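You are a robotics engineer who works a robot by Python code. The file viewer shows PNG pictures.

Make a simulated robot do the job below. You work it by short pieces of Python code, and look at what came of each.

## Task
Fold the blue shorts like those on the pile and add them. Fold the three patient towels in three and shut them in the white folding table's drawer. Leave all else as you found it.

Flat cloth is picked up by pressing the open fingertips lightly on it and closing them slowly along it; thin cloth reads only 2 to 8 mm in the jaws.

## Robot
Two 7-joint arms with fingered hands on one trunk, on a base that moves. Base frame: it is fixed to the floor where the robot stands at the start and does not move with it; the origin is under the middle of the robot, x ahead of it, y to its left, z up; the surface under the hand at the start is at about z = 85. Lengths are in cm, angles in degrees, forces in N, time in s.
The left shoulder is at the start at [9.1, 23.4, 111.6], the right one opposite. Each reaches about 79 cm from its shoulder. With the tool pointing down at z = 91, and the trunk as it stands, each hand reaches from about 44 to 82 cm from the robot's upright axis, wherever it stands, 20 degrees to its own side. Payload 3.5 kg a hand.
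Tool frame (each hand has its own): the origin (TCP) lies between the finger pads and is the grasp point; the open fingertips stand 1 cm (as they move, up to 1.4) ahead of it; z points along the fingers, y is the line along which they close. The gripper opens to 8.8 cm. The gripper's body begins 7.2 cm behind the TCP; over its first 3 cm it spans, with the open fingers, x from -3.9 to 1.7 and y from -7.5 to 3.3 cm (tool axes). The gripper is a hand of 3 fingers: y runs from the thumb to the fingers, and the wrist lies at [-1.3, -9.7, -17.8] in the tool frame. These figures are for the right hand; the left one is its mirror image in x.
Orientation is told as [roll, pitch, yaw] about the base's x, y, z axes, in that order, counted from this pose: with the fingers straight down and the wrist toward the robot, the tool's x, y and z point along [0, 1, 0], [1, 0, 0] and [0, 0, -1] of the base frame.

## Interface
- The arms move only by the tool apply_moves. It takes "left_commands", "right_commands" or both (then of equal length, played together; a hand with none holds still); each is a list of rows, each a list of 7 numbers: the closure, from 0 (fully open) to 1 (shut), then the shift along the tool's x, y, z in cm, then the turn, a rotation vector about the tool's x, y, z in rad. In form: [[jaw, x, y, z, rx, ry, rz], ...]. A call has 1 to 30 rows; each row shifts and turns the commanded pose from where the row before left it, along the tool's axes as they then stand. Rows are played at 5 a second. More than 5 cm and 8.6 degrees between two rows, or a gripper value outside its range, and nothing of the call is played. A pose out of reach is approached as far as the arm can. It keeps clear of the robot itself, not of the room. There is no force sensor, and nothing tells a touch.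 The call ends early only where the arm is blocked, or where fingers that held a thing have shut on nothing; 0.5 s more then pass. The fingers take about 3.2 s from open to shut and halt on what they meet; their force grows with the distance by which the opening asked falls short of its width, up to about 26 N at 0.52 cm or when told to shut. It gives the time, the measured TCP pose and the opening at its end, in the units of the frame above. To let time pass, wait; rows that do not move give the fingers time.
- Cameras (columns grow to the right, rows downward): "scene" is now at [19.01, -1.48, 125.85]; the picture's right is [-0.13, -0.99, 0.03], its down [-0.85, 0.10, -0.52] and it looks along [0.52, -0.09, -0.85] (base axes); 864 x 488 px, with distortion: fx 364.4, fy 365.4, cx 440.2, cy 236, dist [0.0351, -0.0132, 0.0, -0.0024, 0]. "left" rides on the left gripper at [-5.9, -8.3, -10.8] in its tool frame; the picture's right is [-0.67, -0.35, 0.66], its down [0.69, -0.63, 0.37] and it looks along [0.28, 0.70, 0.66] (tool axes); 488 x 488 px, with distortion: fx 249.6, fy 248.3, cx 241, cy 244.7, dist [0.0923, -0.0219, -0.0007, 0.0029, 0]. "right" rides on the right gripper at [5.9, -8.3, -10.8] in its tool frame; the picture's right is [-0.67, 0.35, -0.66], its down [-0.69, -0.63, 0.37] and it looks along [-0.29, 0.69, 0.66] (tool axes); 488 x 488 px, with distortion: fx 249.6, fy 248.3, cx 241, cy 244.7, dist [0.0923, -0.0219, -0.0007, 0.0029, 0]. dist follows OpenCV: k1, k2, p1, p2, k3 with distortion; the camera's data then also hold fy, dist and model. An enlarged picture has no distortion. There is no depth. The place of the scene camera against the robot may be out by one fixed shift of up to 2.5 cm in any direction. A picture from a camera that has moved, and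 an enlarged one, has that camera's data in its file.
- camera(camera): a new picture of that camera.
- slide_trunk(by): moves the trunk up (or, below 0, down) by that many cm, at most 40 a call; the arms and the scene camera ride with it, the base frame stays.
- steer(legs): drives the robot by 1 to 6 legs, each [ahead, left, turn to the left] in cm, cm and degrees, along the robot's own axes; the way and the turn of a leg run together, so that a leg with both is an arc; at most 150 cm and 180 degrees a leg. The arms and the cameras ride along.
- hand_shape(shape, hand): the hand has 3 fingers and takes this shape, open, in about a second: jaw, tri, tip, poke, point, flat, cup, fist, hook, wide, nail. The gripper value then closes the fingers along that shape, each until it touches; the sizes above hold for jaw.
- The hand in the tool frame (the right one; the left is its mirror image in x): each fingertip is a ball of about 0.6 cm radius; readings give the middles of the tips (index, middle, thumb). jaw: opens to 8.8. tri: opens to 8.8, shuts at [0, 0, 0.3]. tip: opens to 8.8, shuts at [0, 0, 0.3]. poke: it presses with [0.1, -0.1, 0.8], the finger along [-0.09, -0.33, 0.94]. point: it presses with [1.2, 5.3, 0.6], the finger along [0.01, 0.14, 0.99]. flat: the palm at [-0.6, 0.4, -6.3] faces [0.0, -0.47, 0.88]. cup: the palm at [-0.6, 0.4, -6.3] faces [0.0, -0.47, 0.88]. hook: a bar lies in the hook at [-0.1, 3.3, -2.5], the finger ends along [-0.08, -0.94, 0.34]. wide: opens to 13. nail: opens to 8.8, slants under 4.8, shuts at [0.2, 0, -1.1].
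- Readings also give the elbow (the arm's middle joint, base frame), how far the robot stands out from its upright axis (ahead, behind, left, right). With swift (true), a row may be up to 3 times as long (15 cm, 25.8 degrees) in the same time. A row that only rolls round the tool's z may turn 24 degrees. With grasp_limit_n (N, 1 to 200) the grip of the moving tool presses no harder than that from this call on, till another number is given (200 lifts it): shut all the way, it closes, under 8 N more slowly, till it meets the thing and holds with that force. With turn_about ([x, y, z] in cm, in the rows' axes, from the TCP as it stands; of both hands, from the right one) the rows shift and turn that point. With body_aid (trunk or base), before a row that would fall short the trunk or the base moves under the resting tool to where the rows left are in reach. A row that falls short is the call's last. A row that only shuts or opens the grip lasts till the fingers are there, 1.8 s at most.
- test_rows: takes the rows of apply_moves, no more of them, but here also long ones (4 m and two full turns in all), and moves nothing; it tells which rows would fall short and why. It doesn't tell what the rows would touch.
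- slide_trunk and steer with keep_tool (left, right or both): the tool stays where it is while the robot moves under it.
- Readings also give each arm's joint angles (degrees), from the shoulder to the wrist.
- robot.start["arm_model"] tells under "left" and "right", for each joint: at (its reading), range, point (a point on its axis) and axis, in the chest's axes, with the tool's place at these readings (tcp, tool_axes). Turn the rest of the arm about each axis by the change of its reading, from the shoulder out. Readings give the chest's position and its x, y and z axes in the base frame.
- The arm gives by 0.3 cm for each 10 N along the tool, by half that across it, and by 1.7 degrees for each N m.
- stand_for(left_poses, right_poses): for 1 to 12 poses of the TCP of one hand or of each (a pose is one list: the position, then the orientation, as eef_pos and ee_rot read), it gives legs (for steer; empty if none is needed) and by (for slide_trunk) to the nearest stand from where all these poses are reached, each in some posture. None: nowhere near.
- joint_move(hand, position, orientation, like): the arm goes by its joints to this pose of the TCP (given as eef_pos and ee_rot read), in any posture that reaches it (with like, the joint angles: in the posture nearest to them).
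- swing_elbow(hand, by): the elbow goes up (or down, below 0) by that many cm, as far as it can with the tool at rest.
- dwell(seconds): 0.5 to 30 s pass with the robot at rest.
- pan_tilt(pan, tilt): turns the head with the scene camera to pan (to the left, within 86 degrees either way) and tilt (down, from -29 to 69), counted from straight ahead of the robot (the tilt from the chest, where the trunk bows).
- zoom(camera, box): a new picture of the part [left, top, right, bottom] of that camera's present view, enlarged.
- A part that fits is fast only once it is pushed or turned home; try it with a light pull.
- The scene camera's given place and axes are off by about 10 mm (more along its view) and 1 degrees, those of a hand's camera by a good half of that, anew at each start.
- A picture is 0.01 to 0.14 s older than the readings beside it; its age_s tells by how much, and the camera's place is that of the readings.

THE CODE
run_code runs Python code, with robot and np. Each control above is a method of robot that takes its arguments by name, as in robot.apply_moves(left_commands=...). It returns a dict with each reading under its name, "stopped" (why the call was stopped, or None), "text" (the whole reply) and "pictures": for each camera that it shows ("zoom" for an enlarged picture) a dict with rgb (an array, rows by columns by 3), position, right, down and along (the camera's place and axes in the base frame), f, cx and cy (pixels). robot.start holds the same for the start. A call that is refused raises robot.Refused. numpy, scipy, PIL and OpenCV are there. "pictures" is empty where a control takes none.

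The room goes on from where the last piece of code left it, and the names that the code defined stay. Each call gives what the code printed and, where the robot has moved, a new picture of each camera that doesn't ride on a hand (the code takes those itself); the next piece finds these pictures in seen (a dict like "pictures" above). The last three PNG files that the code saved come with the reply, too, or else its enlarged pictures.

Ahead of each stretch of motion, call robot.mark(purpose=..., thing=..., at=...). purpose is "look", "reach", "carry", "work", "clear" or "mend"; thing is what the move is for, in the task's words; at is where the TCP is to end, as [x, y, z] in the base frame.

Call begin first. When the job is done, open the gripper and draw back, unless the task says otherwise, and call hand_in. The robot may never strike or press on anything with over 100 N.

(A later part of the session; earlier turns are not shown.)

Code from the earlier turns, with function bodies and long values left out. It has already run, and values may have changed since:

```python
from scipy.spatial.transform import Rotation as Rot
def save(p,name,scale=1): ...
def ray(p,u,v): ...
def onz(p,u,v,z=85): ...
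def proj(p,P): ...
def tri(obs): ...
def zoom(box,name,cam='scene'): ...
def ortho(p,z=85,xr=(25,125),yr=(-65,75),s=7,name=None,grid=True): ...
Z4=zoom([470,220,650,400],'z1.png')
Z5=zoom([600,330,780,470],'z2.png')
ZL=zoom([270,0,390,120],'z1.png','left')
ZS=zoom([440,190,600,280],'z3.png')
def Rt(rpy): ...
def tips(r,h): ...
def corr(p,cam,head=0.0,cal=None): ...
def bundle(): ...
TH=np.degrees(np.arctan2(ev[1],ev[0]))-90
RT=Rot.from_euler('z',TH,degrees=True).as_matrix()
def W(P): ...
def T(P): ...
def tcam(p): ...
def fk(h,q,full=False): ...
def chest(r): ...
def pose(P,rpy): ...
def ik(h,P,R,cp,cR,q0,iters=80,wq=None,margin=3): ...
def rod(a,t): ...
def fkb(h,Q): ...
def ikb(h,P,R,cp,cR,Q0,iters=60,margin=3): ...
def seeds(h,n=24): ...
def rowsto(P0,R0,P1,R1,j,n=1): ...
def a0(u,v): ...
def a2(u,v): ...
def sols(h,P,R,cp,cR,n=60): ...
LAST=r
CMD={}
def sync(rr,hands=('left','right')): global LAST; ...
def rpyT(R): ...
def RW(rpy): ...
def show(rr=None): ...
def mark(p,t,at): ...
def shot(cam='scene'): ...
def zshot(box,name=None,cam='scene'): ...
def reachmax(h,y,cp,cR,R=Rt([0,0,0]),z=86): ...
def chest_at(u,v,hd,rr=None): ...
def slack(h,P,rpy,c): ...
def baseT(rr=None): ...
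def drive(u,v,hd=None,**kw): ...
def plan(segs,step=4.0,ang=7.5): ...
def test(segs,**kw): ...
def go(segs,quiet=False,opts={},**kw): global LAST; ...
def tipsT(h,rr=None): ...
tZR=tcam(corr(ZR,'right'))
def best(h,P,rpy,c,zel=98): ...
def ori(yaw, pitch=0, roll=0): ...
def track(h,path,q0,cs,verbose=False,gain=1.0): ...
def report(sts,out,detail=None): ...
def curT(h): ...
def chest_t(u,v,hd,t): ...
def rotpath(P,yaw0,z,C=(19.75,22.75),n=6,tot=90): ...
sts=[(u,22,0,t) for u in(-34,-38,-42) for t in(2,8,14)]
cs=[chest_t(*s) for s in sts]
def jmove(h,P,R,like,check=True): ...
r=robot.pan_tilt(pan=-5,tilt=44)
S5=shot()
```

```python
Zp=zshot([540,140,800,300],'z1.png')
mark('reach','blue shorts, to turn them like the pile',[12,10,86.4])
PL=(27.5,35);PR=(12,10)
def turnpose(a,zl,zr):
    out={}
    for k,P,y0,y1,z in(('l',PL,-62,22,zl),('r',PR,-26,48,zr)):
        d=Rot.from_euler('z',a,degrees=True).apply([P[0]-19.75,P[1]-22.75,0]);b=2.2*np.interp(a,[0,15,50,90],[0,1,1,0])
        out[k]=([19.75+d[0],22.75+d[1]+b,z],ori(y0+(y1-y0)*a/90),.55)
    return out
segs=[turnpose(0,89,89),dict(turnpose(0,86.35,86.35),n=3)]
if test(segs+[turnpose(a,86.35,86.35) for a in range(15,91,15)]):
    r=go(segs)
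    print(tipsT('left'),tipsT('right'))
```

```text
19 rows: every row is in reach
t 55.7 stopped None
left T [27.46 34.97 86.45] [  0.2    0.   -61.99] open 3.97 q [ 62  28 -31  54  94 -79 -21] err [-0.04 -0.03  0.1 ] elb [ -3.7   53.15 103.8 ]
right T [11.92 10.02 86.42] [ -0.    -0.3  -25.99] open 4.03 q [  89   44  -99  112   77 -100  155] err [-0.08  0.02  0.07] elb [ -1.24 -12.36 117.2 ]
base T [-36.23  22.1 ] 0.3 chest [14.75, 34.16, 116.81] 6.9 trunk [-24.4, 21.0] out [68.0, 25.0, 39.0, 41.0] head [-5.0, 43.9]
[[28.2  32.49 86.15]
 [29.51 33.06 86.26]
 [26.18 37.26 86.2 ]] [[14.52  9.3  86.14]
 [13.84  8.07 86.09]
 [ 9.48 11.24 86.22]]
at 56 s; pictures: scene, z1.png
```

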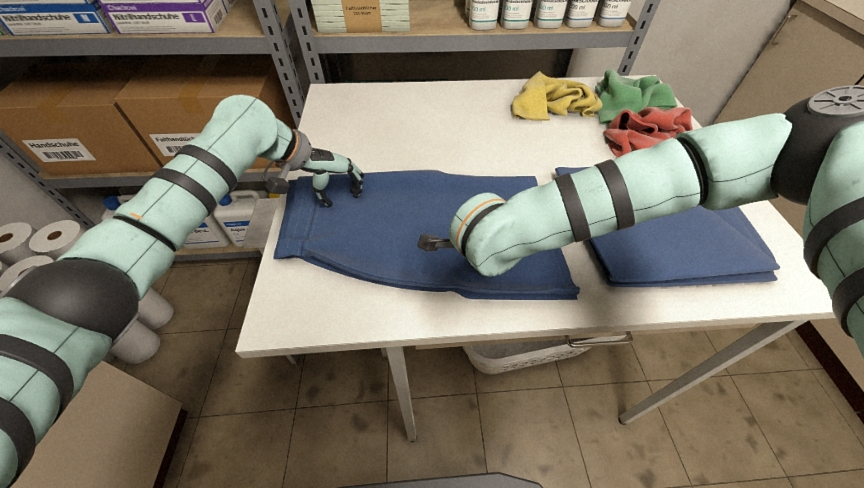

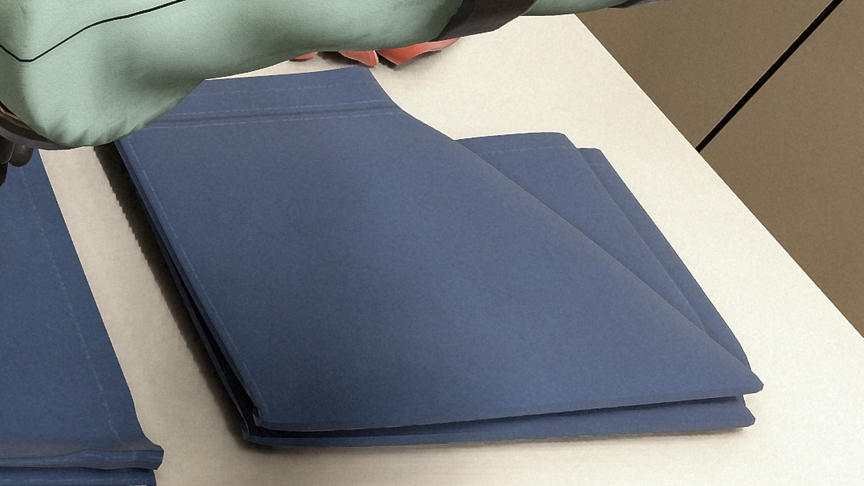

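```python
mark('work','turn the blue shorts like the pile',[32.5,15,86.3])
segs=[dict(turnpose(a,86.27,86.25),step=2) for a in(5,10,15,20)]
r=go(segs)
S5=shot();ortho(S5,z=85.8,xr=(-8,60),yr=(-45,55),s=10,name='o0.png')
```

```text
t 57.0 stopped None
left T [22.72 39.11 86.38] [  0.1   -0.3  -42.89] open 3.91 q [ 48  39 -32  83  81 -75  10] err [-0.13 -0.    0.11] elb [ -8.82  60.37 100.8 ]
right T [16.8  10.35 86.43] [-0.1  -0.3  -9.79] open 3.75 q [ 86  47 -95 105  66 -82 126] err [-0.03  0.03  0.18] elb [ -1.94 -13.83 116.5 ]
base T [-36.23  22.1 ] 0.3 chest [14.67, 34.21, 116.81] 6.9 trunk [-24.4, 21.0] out [64.0, 25.0, 46.0, 43.0] head [-5.0, 43.9]
at 57 s; pictures: scene, o0.png
```

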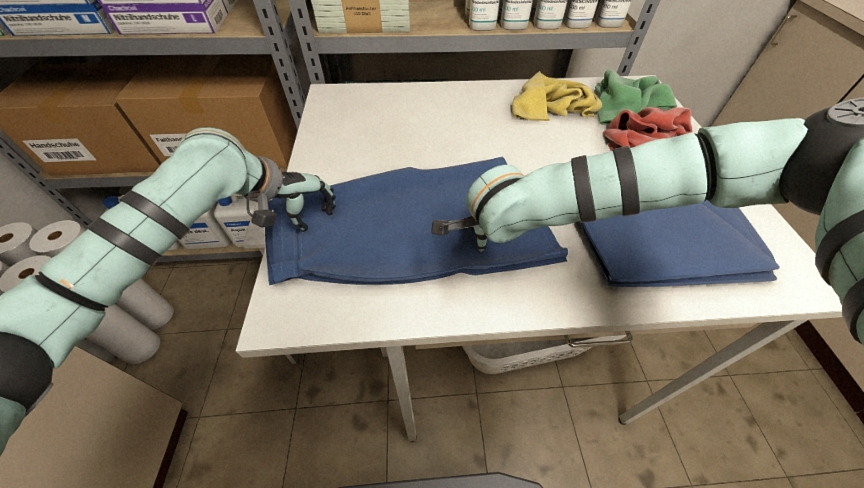

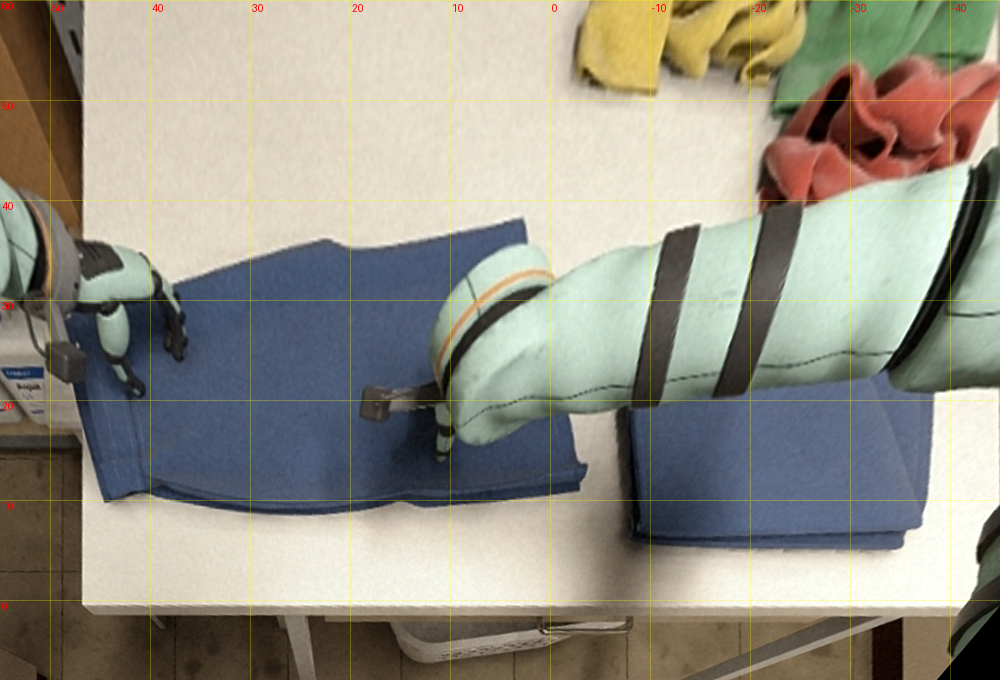

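```python
segs=[dict(turnpose(a,86.15,86.15),step=2) for a in range(25,61,5)]
r=go(segs)
S5=shot();ortho(S5,z=85.8,xr=(-8,60),yr=(-45,55),s=10,name='o0.png')
```

```text
t 59.2 stopped None
left T [12.93 37.28 86.39] [-0.2  -0.3  -5.69] open 3.94 q [  35   38  -34  115   54 -102   78] err [-0.09  0.04  0.24] elb [-14.08  61.18  96.1 ]
right T [26.93 11.37 86.38] [-0.1   0.   23.21] open 3.91 q [ 87  42 -96  75  78 -40  55] err [0.01 0.06 0.23] elb [ -0.99 -11.45 116.1 ]
base T [-36.24  22.11] 0.3 chest [14.64, 34.21, 116.8] 6.9 trunk [-24.4, 21.0] out [69.0, 25.0, 46.0, 41.0] head [-5.0, 43.9]
at 59 s; pictures: scene, o0.png
```

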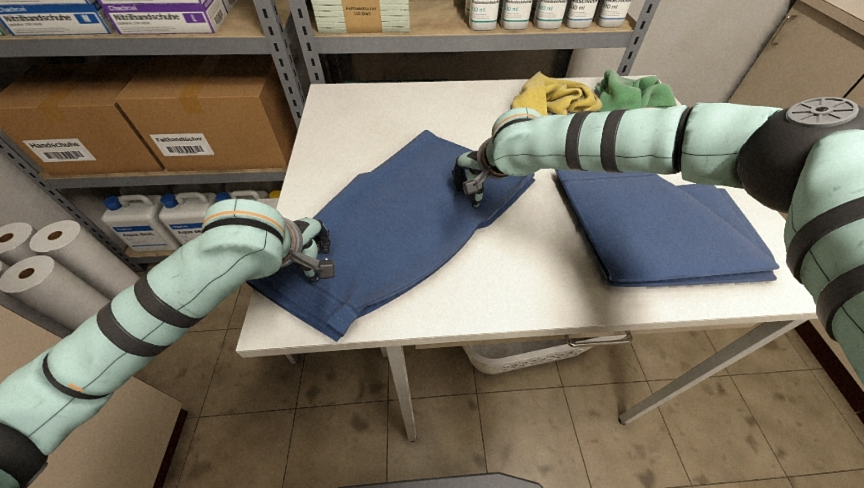

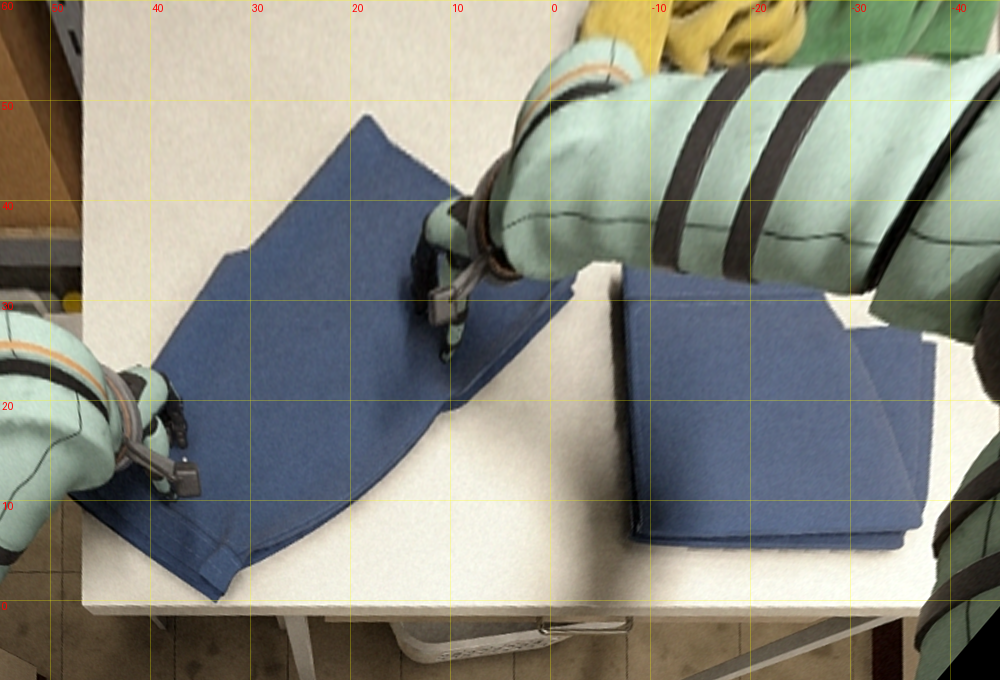

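```python
def tp(a):
    s=turnpose(a,86.15,86.15)
    s['l']=(s['l'][0],ori(-6+(a-60)*0.7),.55);s['r']=(s['r'][0],ori(23+(a-60)*0.65),.55)
    return dict(s,step=2)
segs=[tp(a) for a in range(65,96,5)]
if test(segs): r=go(segs)
S5=shot();ortho(S5,z=85.8,xr=(-8,60),yr=(-45,55),s=10,name='o0.png')
```

```text
7 rows: every row is in reach
t 61.2 stopped None
left T [ 6.74 29.44 86.39] [-0.4  -0.1  18.81] open 3.97 q [  30   11  -38  118   46 -145  117] err [-0.13  0.04  0.24] elb [-16.6  48.5  89.9]
right T [33.17 16.12 86.32] [-0.1  -0.2  45.81] open 3.91 q [ 84  13 -75  14 126 -53 -27] err [ 0.04 -0.02  0.17] elb [ -0.32   2.86 110.9 ]
base T [-36.23  22.1 ] 0.3 chest [14.59, 34.25, 116.83] 6.9 trunk [-24.4, 21.0] out [74.0, 25.0, 34.0, 30.0] head [-5.0, 43.9]
at 61 s; pictures: scene, o0.png
```

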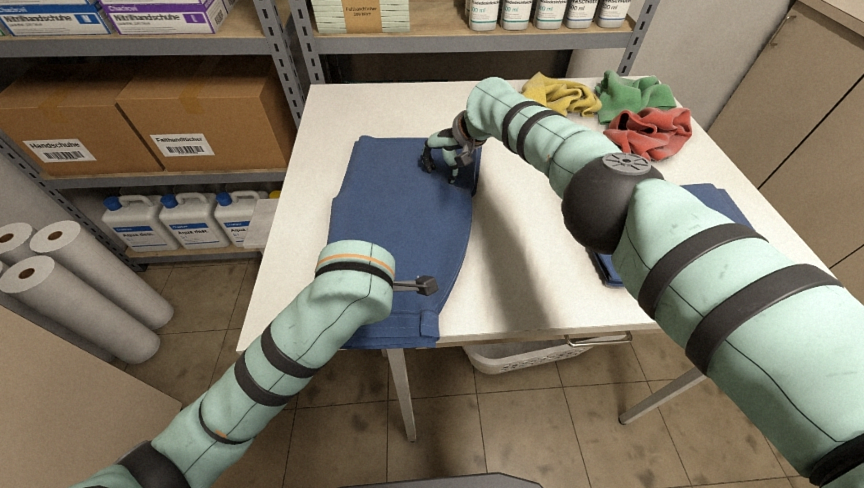

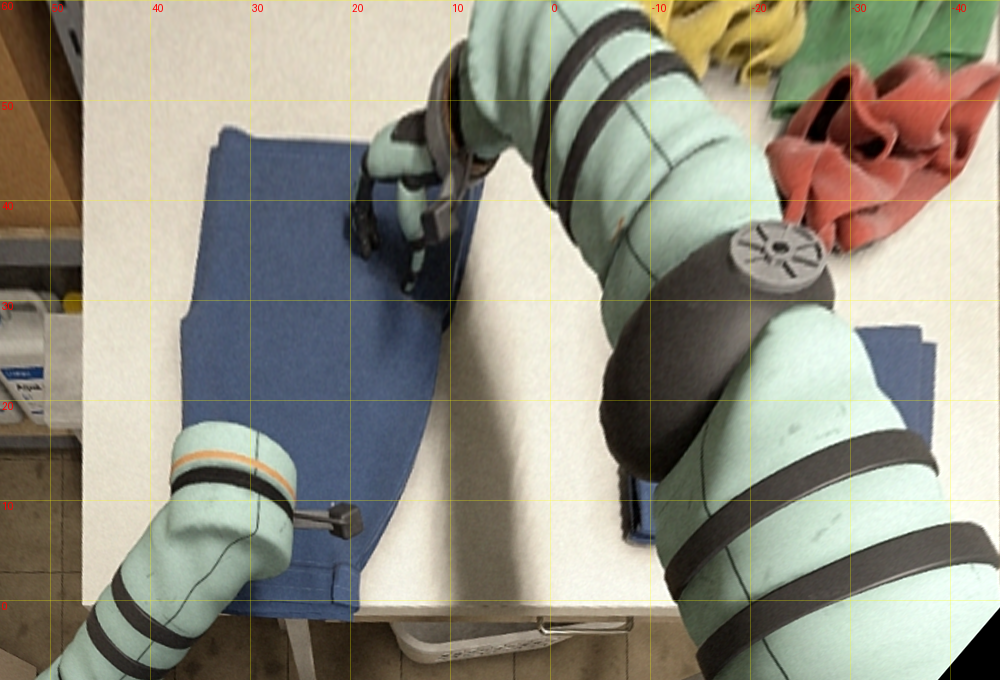

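```python
pl=T(CMD['left'][0]);pr=T(CMD['right'][0])
segs=[dict(l=(pl+[-2.2,0,0],ori(14),None),r=(pr+[-2.2,0,0],None,None),n=2),
      dict(l=(pl+[-2.2,0,3],ori(10,-4),None),r=(pr+[-2.2,0,3],ori(42,-3),None),n=2),
      dict(l=([10,34,95],ori(0,-25),.4),r=([16,17,96],ori(10,-25),.4),n=4)]
if test(segs):
    mark('reach','waistband of the blue shorts',[0,21,95])
    r=go(segs,quiet=True)
    r=drive(-52,27);show()
S5=shot();ortho(S5,z=85.8,xr=(-8,60),yr=(-45,55),s=10,name='o0.png')
```

```text
10 rows: every row is in reach
t 65.8 stopped None
left T [-5.86 38.96 95.11] [  0.1  -25.3    0.01] open 5.12 q [  39   40  -47  136   33 -115  104] err [0. 0. 0.] elb [-28.62  66.37  97.3 ]
right T [ 0.19 22.02 96.14] [  0.   -25.1   10.01] open 5.46 q [ 79  48 -81 121  41 -92 121] err [0. 0. 0.] elb [-18.51 -10.2  113.7 ]
base T [-51.86  27.16] 0.1 chest [1.02, 43.56, 116.79] 6.8 trunk [-24.4, 21.0] out [56.0, 26.0, 47.0, 44.0] head [-5.0, 43.9]
at 66 s; pictures: scene, o0.png
```

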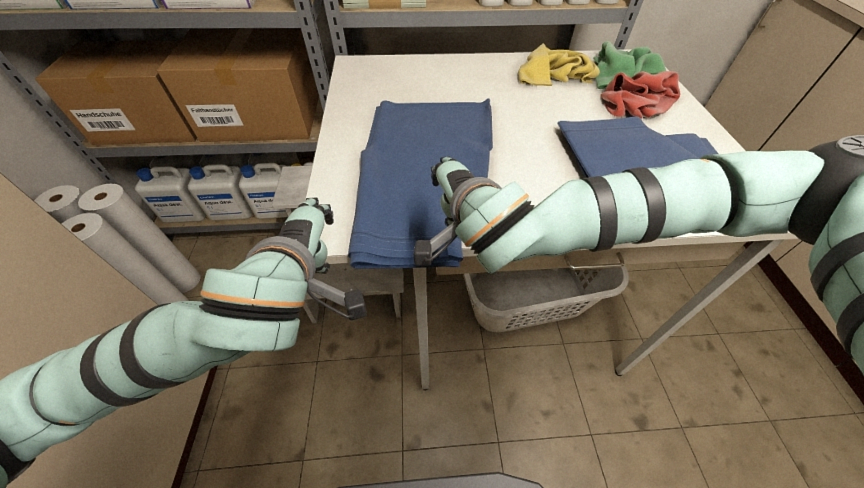

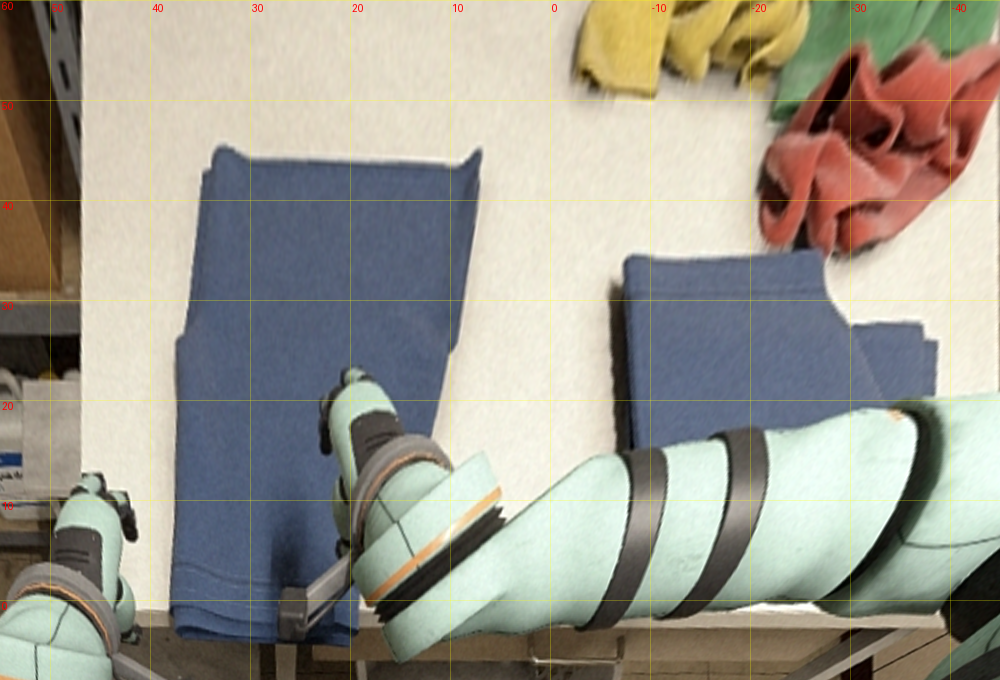

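```python
Zs=zshot([330,215,480,290],'z1.png');Zh=zshot([350,85,510,175],'z2.png')
L1=shot('left');save(L1,'z3.png',1.5)
```

```text
at 66 s; pictures: z1.png, z2.png, z3.png
```

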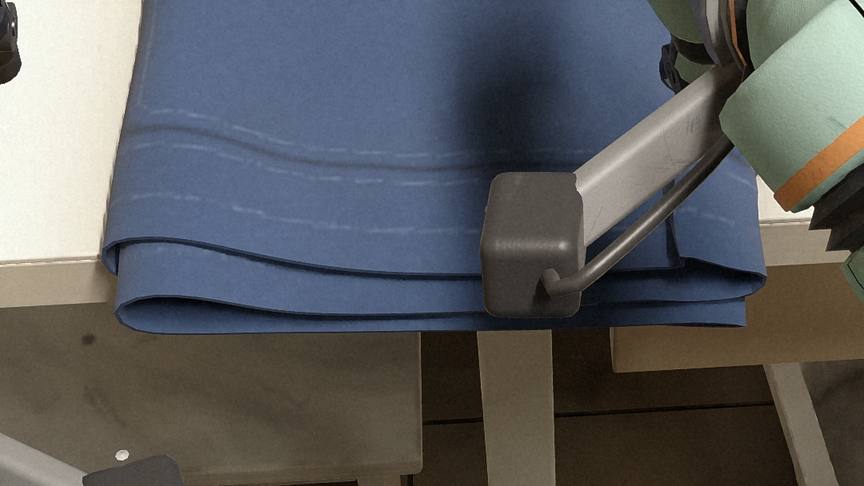

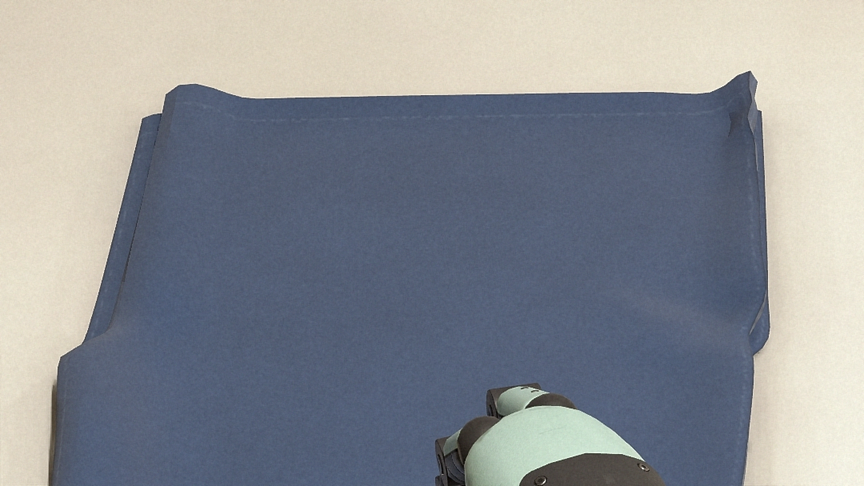

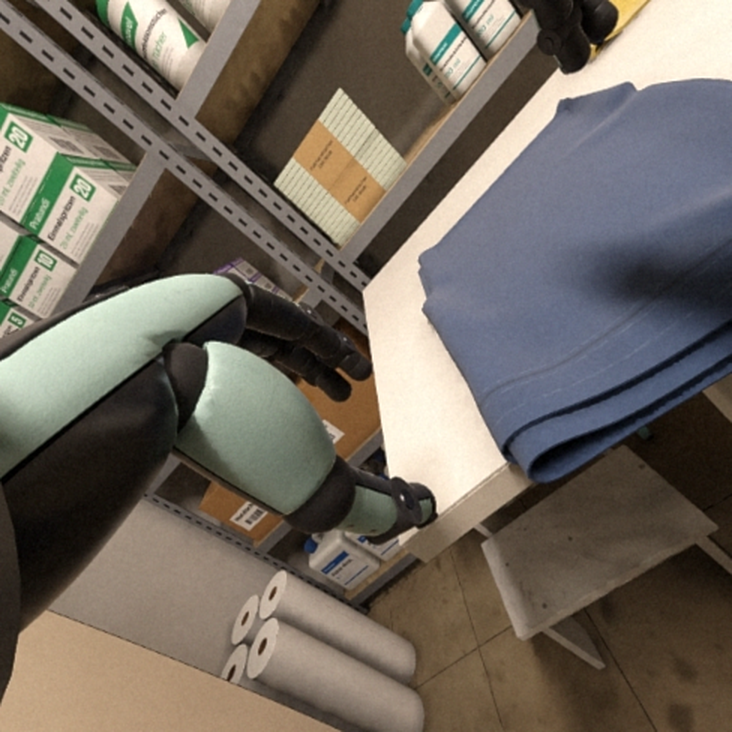

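```python
print('inner loop',tri([(Zs,118,314),(L1,530/1.5,474/1.5)]));print('outer loop',tri([(Zs,104,256),(L1,502/1.5,450/1.5)]))
print('table edge',onz(Zs,20,263,85),onz(Zs,790,222,85),onz(L1,470/1.5,490/1.5,85))
for nm,uv,z in[('top ply edge mid',(400,276),85.8),('top ply right',(680,268),86),('right end top',(766,278),86),('inner edge',(400,318),85.3),('inner right',(746,324),85.1),('band groove',(400,168),85.8)]: print(nm,onz(Zs,*uv,z))
print('hem',onz(Zh,260,98,85.6),onz(Zh,690,94,85.6),'inner corner',onz(Zh,143,117,85.3),'outer',onz(Zh,762,110,85.3),'crotch',onz(Zh,60,358,86),'notch',onz(Zh,762,350,85.3))
# the pile
print('pile: fold top',onz(Zp,262,418,87.2),onz(Zp,762,386,87.2),'low',onz(Zp,246,440,85.5),onz(Zp,755,420,85.5))
print('waist R',tri([(Zp,368,68),(tcam(corr(Z4,'scene')),617,104)]),'hem',onz(Zp,566,134,87.0),onz(Zp,600,149,85.8))
print('waist L',tri([(tcam(corr(ZL,'left')),274,20),(tZR,184,160),(tcam(corr(ZS,'scene')),405,270)]))
print('fold R',tri([(Zp,763,386),(tcam(corr(Z5,'scene')),605,345)]),tri([(Zp,755,422),(tcam(corr(Z5,'scene')),586,412)]))
```

```text
inner loop (array([-4.45, 36.91, 87.57]), [np.float64(0.09876374002737237), np.float64(0.09876374002737935)])
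outer loop (array([-2.89, 37.27, 88.14]), [np.float64(0.12660807827024453), np.float64(0.12660807827023976)])
table edge [-0.63 40.55 85.  ] [-0.66 17.99 85.  ] [-0.27 40.96 85.  ]
top ply edge mid [-2.42 29.5  85.8 ]
top ply right [-2.83 21.51 86.  ]
right end top [-3.35 19.09 86.  ]
inner edge [-3.53 29.55 85.3 ]
inner right [-4.27 19.72 85.1 ]
band groove [ 1.53 29.46 85.8 ]
hem [44.34 29.4  85.6 ] [43.62  9.78 85.6 ] inner corner [43.56 34.69 85.3 ] outer [42.61  6.57 85.3 ] crotch [25.57 37.29 86.  ] notch [25.31  9.48 85.3 ]
pile: fold top [ 6.44 -8.39 87.2 ] [  6.53 -35.47  87.2 ] low [ 6.2 -8.1 85.5] [  5.5  -35.67  85.5 ]
waist R (array([ 33.47, -26.35,  86.85]), [np.float64(0.24936710938366546), np.float64(0.2493671093836716)]) hem [ 25.9  -35.86  87.  ] [ 25.6  -38.74  85.8 ]
waist L (array([32.6 , -6.96, 87.1 ]), [np.float64(0.0994779419764663), np.float64(0.1569557539171978), np.float64(0.06221083912500295)])
fold R (array([  6.98, -36.05,  86.91]), [np.float64(0.24141464453975406), np.float64(0.24141464453975145)]) (array([  5.62, -35.91,  85.28]), [np.float64(0.09875293164955977), np.float64(0.09875293164955598)])
at 66 s; pictures: none, as the robot has not moved
```

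```python
def camgap(l,rr):
    return np.linalg.norm(np.array(l[0])+l[1]@[-6.2,-9,-11.5]-np.array(rr[0])-rr[1]@[6.2,-9,-11.5])
def two(u,z,pit,vl,vr,j=None,yaw=15,roll=0,du=0,**k):
    return dict(l=([u+du,vl,z],ori(-yaw,pit,-roll),j),r=([u,vr,z],ori(yaw,pit,roll),j),**k)
segs=[two(-6.0,90.5,-50,36.6,20.7,.3),two(-5.0,88.2,-55,36.3,21.0,.3),two(-1.5,85.7,-55,35.3,22,.3,n=3)]
print([round(camgap(s['l'],s['r']),1) for s in segs]);test(segs)
lift=[two(-1.5,90,-50,35.3,22),two(-2,102,-30,35.3,22),two(-2,113,-15,35.3,22,roll=4)]
print([round(camgap(s['l'],s['r']),1) for s in lift]);test(segs+lift)
fold=[two(4,110,-10,35.3,22,roll=6),two(16,104,10,35.3,22,roll=12),two(24,95,30,35.3,22,roll=14),two(27,88.5,42,35.3,22,roll=14)]
print([round(camgap(s['l'],s['r']),1) for s in fold])
sts=[(u,28,0,6) for u in(-44,-40,-36,-32)];cs=[chest_t(*s) for s in sts]
for h in('left','right'): report(sts,track(h,[(s[h[0]][0],s[h[0]][1]) for s in fold],LAST[h+'_joint angles'],cs),2)
```

```text
[np.float64(11.5), np.float64(10.9), np.float64(8.9)]
8 rows: every row is in reach
[np.float64(8.9), np.float64(8.3), np.float64(9.0)]
17 rows: every row is in reach
[np.float64(9.4), np.float64(9.7), np.float64(7.8), np.float64(6.1)]
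(-44, 28, 0, 6) 20/107 28/109 X X
(-40, 28, 0, 6) 12/107 19/107 X X
(-36, 28, 0, 6) 4/108 11/106 40/109 X
(-32, 28, 0, 6) X 3/105 37/106 X
[  67   41  -29  139  105 -140  123] [ -4.  65. 109.]
[  65   32  -27  100   98 -125   89] [ -3.  61. 106.]
[  77   18  -29   47   93 -115   61] [ -0.  52. 110.]
[  83   11  -30   18   86 -104   44] [ -0.  44. 115.]
(-44, 28, 0, 6) 20/124 27/120 X X
(-40, 28, 0, 6) 12/125 19/120 X X
(-36, 28, 0, 6) 4/125 10/119 43/115 X
(-32, 28, 0, 6) X 3/118 42/114 X
[ 97  63 -65 140  90 -95 119] [ -6. -13. 125.]
[ 89  52 -66 100 102 -83  83] [ -3. -10. 120.]
[ 88  27 -67  46 119 -93  56] [  1.   2. 115.]
[ 86  14 -66  21 119 -97  45] [ -0.  12. 113.]
at 66 s; pictures: scene
```

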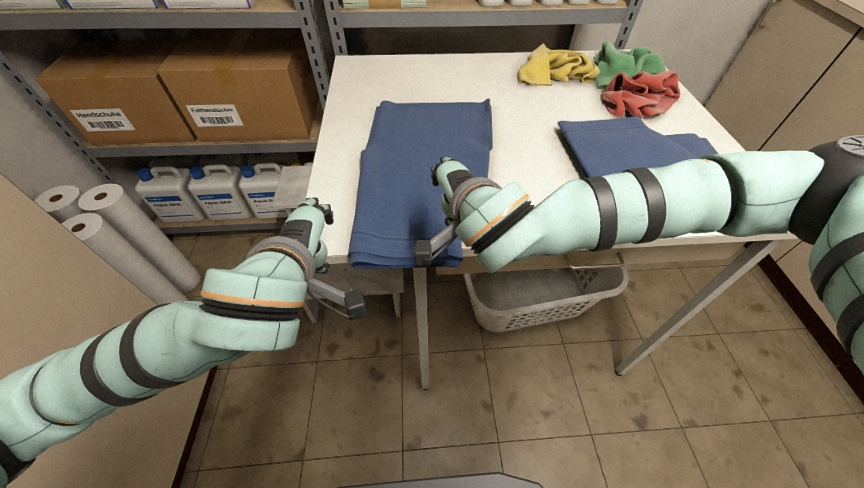

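```python
mark('reach','waistband of the blue shorts',[-1.5,22,85.7])
r=go(segs)
print(tipsT('left'),tipsT('right'))
L1=zshot([120,150,400,430],'z1.png','left');R1=zshot([90,150,370,430],'z2.png','right')
```

```text
t 68.4 stopped None
left T [-1.32 35.29 85.59] [  0.2  -55.   -15.39] open 5.98 q [ 37  42 -71 108 -40 -70 125] err [ 0.18 -0.01 -0.11] elb [-30.49  67.37  96.6 ]
right T [-1.3  21.89 85.55] [  0.1  -54.9   14.91] open 6.29 q [ 59  39 -97 106 -20 -94 146] err [ 0.2  -0.11 -0.15] elb [-22.39  -9.49 102.3 ]
base T [-51.84  27.15] 0.1 chest [1.18, 43.46, 116.8] 6.9 trunk [-24.4, 21.0] out [54.0, 26.0, 47.0, 43.0] head [-5.0, 43.9]
[[ 0.78 34.21 88.54]
 [ 1.2  35.52 88.52]
 [-3.19 35.79 82.44]] [[ 0.84 22.97 88.39]
 [ 1.17 21.62 88.38]
 [-3.2  21.37 82.28]]
at 68 s; pictures: scene, z1.png, z2.png
```

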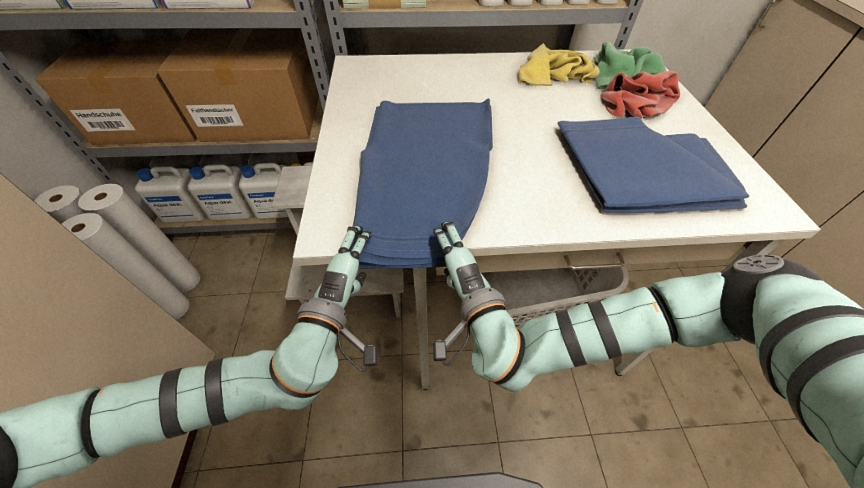

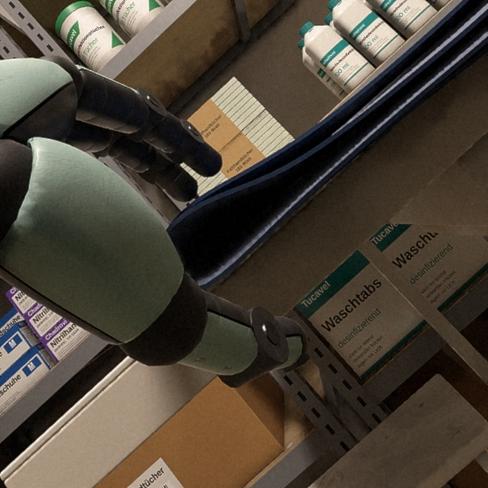

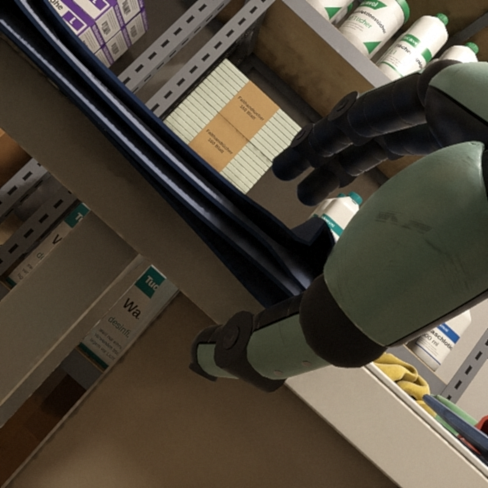

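```python
r=go([two(-1.6,85.8,-55,35.3,22,1.0,n=11),two(-1.6,85.8,-55,35.3,22,1.0,n=2)])
L1=zshot([120,150,400,430],'z1.png','left');R1=zshot([90,150,370,430],'z2.png','right')
if min(r['left_opening'],r['right_opening'])>0.1:
    mark('work','fold the blue shorts across',[-2,22,102])
    r=go([two(-1.6,90,-50,35.3,22,n=2),two(-2,101,-32,35.3,22,step=3)])
```

```text
t 74.1 stopped None
left T [-1.48 35.36 85.71] [  0.2  -55.   -15.29] open 0.74 q [ 37  42 -71 108 -40 -70 125] err [ 0.12  0.06 -0.09] elb [-30.52  67.47  96.6 ]
right T [-1.42 21.93 85.75] [  0.1  -55.1   14.91] open 0.74 q [ 59  39 -97 106 -20 -94 145] err [ 0.18 -0.07 -0.05] elb [-22.39  -9.49 102.3 ]
base T [-51.84  27.15] 0.1 chest [1.13, 43.52, 116.8] 6.9 trunk [-24.4, 21.0] out [52.0, 26.0, 47.0, 43.0] head [-5.0, 43.9]
t 76.0 stopped None
left T [ -1.81  35.23 100.92] [  0.1  -31.9  -15.09] open 0.65 q [ 56  51 -54 132  34 -91  99] err [ 0.19 -0.07 -0.08] elb [-23.75  68.9  106.2 ]
right T [ -1.88  21.86 100.8 ] [  0.2  -32.1   15.21] open 0.56 q [ 82  53 -82 130  36 -92 123] err [ 0.12 -0.14 -0.2 ] elb [-19.36 -12.23 116.3 ]
base T [-51.84  27.15] 0.1 chest [1.18, 43.45, 116.84] 6.9 trunk [-24.4, 21.0] out [53.0, 26.0, 49.0, 46.0] head [-5.0, 43.9]
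at 76 s; pictures: scene, z1.png, z2.png
```

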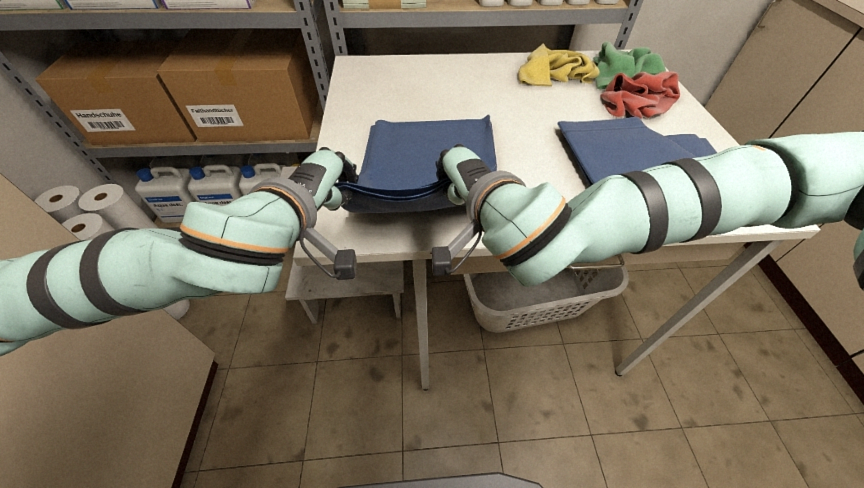

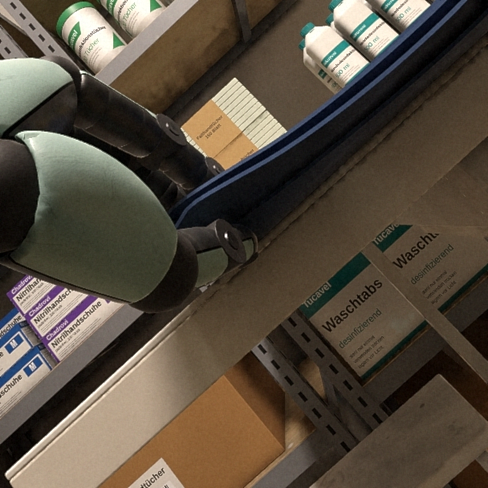

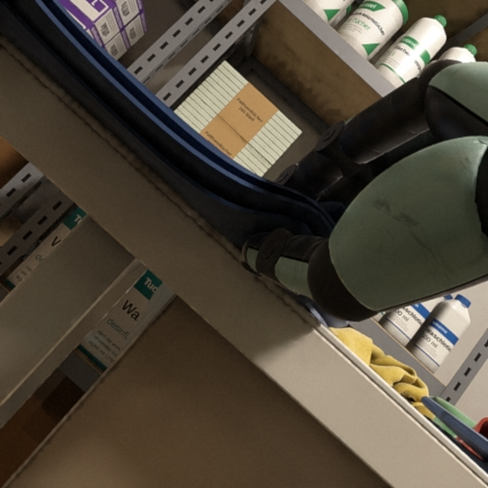

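```python
S5=shot();print(onz(S5,430,120,85.6))
segs=[two(-2,111,-18,35.3,22,roll=3,step=3)]
if test(segs): r=go(segs)
S5=shot();ortho(S5,z=85.6,xr=(-8,60),yr=(-10,55),s=10,name='o0.png')
L1=shot('left');R1=shot('right');save(L1,'z2.png',1.5);save(R1,'z3.png',1.5)
```

```text
[36.85 22.02 85.6 ]
4 rows: every row is in reach
t 77.4 stopped None
left T [ -1.75  35.2  110.93] [ -2.8  -17.7  -14.99] open 0.62 q [  76   55  -45  126   78 -101   97] err [ 0.25 -0.1  -0.07] elb [-20.3   67.86 115.8 ]
right T [ -1.81  21.85 110.84] [  2.8  -18.    15.01] open 0.53 q [ 99  60 -72 125  74 -84 107] err [ 0.19 -0.15 -0.16] elb [-20.34 -12.43 125.4 ]
base T [-51.84  27.15] 0.1 chest [1.23, 43.42, 116.8] 6.9 trunk [-24.4, 21.0] out [54.0, 26.0, 48.0, 46.0] head [-5.0, 43.9]
at 78 s; pictures: scene, o0.png, z2.png, z3.png
```

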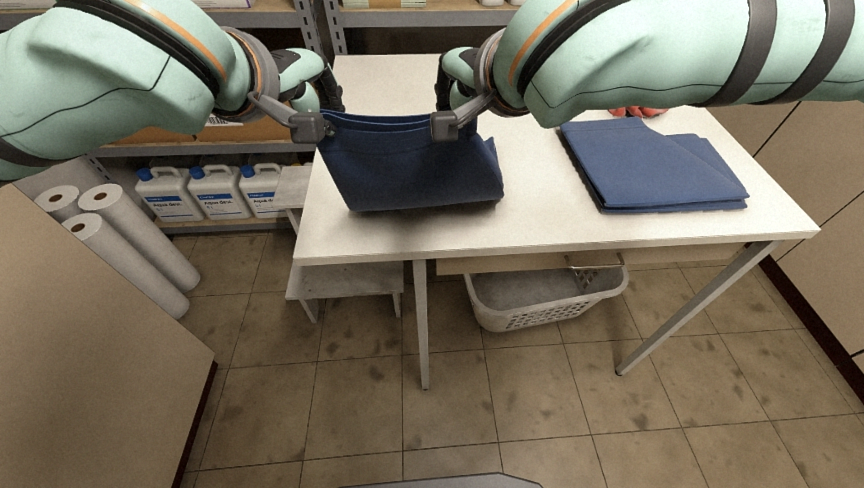

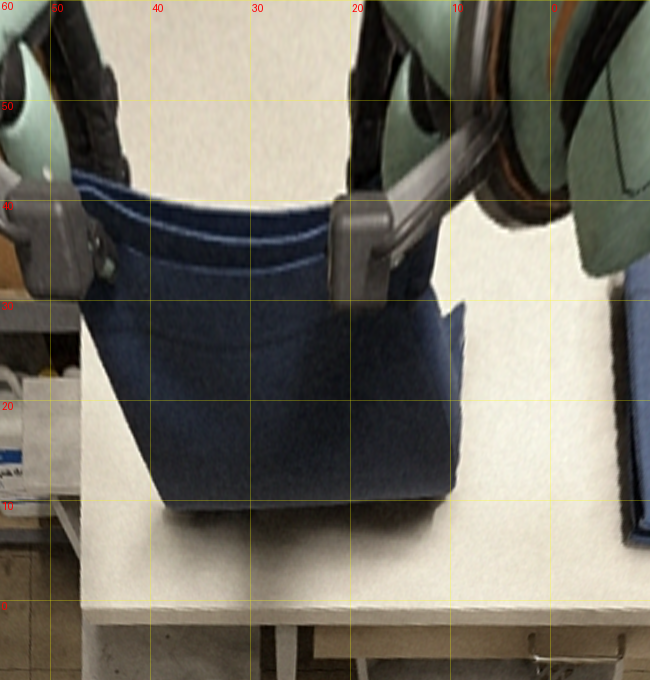

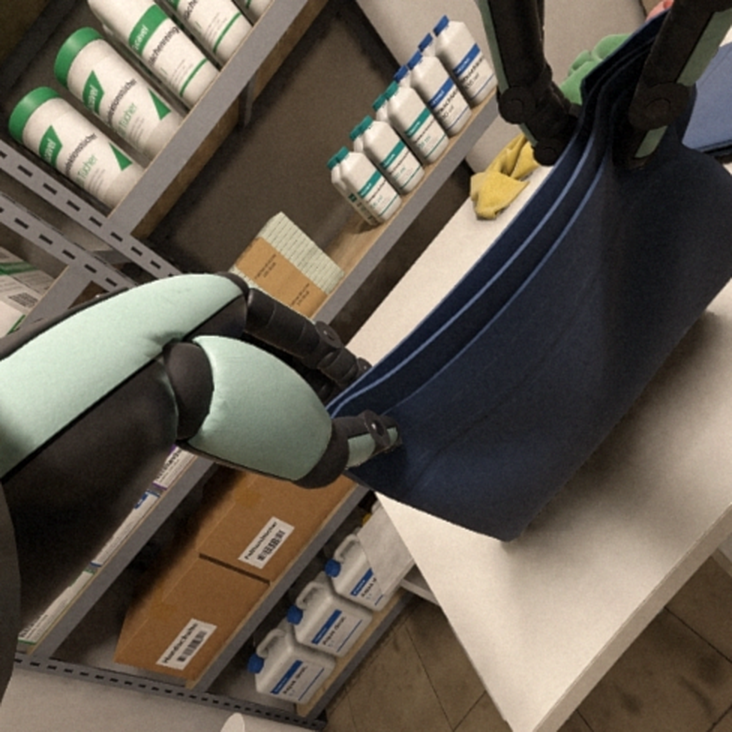

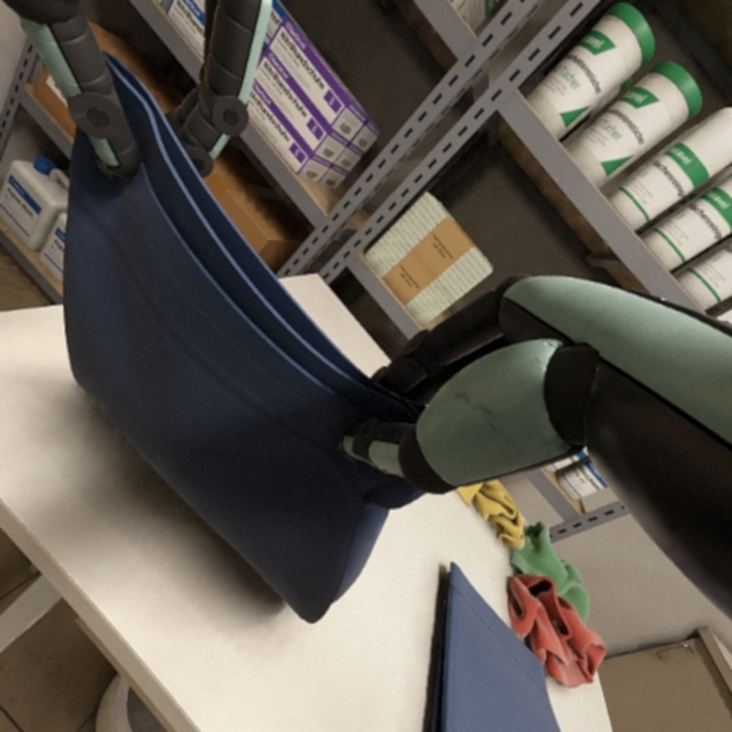

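```python
segs=[two(-2,116,-14,35.3,22,roll=4,step=3),two(4,111.5,-8,35.3,22,roll=6,step=3),two(14.5,103.5,3,35.3,22,roll=10,step=3)]
if test(segs):
    mark('work','fold the blue shorts across',[28,22,88.5])
    r=go(segs)
    S5=shot();save(S5,'z1.png')
    r=drive(-33,28,keep_tool='both');show()
S5=shot();ortho(S5,z=85.6,xr=(-8,60),yr=(-10,55),s=10,name='o0.png')
R1=shot('right');save(R1,'z3.png',1.5)
```

```text
10 rows: every row is in reach
t 80.4 stopped None
left T [ 14.6   35.28 103.34] [-10.1    2.9  -15.09] open 0.62 q [ 81  34 -44  65  88 -86  54] err [ 0.1  -0.02 -0.16] elb [-15.85  57.71 113.9 ]
right T [ 14.59  21.83 103.31] [10.1   2.8  15.31] open 0.37 q [ 93  37 -70  62  99 -70  55] err [ 0.09 -0.17 -0.19] elb [-15.53  -2.81 119.5 ]
base T [-51.84  27.15] 0.1 chest [1.32, 43.41, 116.76] 7.0 trunk [-24.4, 21.0] out [71.0, 26.0, 39.0, 36.0] head [-5.0, 43.9]
t 85.1 stopped None
left T [ 14.43  35.35 103.33] [-10.2    3.2  -14.99] open 0.62 q [ 72  52 -48 119  93 -99  95] err [0. 0. 0.] elb [ -1.66  68.09 113.5 ]
right T [ 14.46  21.92 103.33] [10.2   3.1  15.31] open 0.31 q [ 94  59 -75 118  90 -76  96] err [0. 0. 0.] elb [ -1.42 -12.11 122.9 ]
base T [-33.19  27.88] 0.0 chest [19.28, 38.77, 116.76] 7.0 trunk [-24.4, 21.1] out [52.0, 26.0, 47.0, 46.0] head [-5.0, 43.9]
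at 85 s; pictures: scene, z1.png, o0.png, z3.png
```

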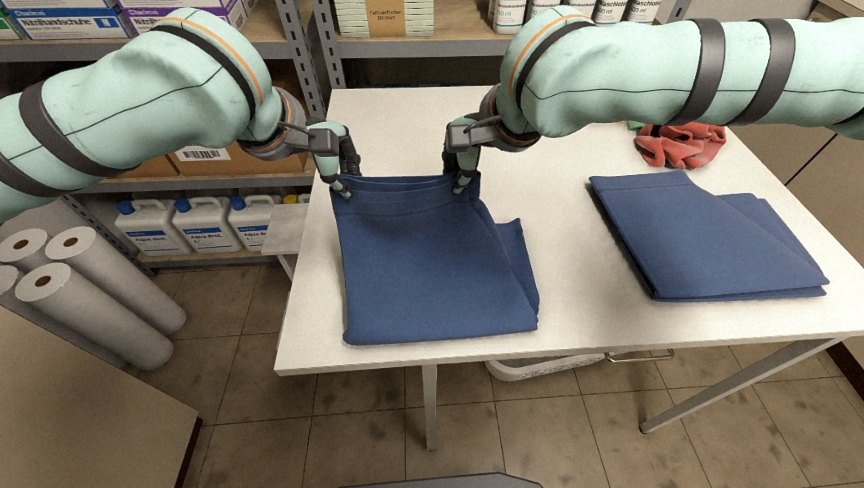

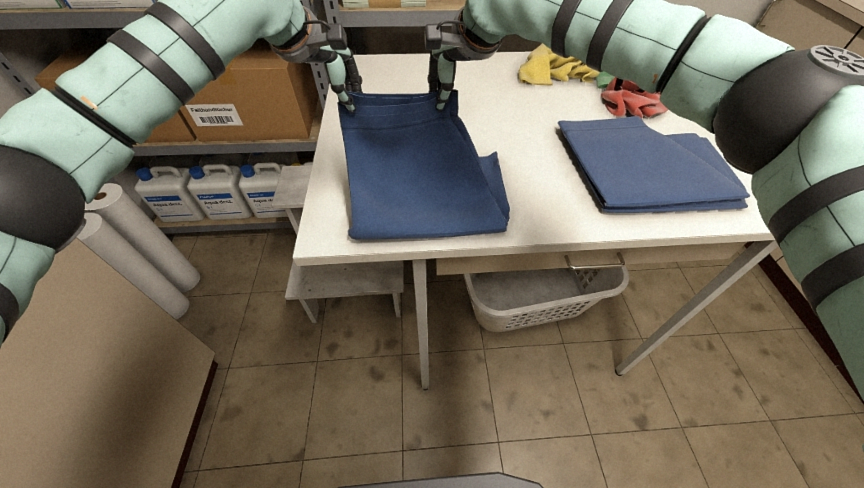

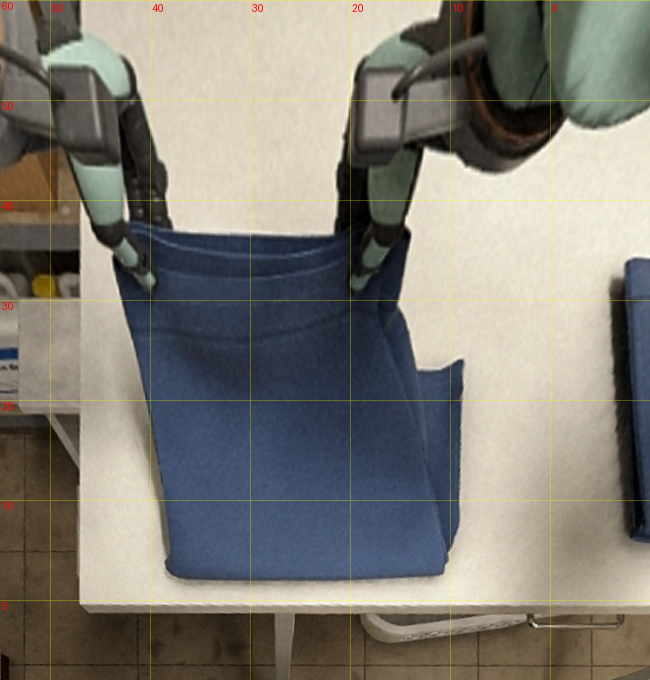

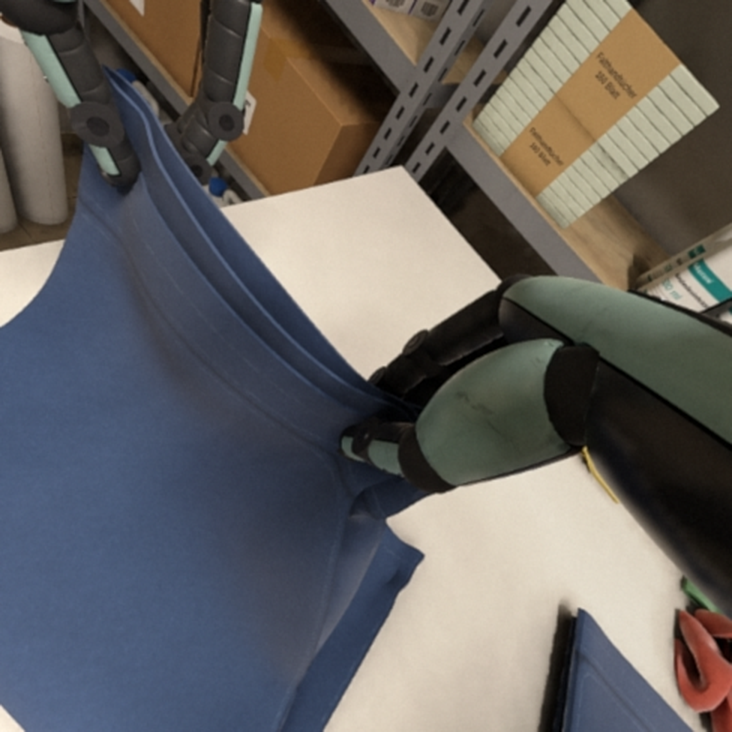

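```python
sync(LAST)
for pit in(42,38,34,30):
    segs=[two(21.5,96.5,20,35.4,22,roll=13,step=3),two(26.5,88.6,pit,35.4,22,roll=14,step=2.5),two(26.5,88.5,pit,35.4,22,.7,roll=14,n=6)]
    out=[two(29,90.3,pit-6,35.4,22,.6,roll=14,n=2),two(29.5,95,15,36,21.5,.55,roll=10,n=3)]
    if test(segs+out): break
print(pit)
r=go(segs)
S5=shot();ortho(S5,z=86,xr=(-8,60),yr=(-10,55),s=10,name='o0.png')
R1=shot('right');save(R1,'z3.png',1.5)
```

```text
19 rows: left hand would fall short: row 8 (row 8: the arm is stretched; short by 0.9 cm and 2.0 degrees; another posture of the arm reaches the last pose; with body_aid the robot looks for a place from which the rows are in reach) | right hand would fall short: row 8 (row 8: the arm is stretched; short by 1.2 cm and 3.0 degrees; another posture of the arm reaches the last pose; with body_aid the robot looks for a place from which the rows are in reach)
19 rows: every row is in reach
38
t 89.1 stopped None
left T [26.87 35.29 88.45] [-13.9   38.1  -14.99] open 2.54 q [  86   12  -52   17  108 -100   42] err [ 0.37 -0.11 -0.05] elb [  2.93  46.81 112.4 ]
right T [26.65 22.08 88.67] [13.9  37.4  15.11] open 2.7 q [ 88  14 -74  21 126 -94  44] err [0.15 0.08 0.17] elb [  3.12   8.71 113.  ]
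base T [-33.21  27.89] 0.0 chest [19.43, 38.72, 116.76] 7.0 trunk [-24.4, 21.1] out [70.0, 26.0, 30.0, 30.0] head [-5.0, 43.9]
at 89 s; pictures: scene, o0.png, z3.png
```

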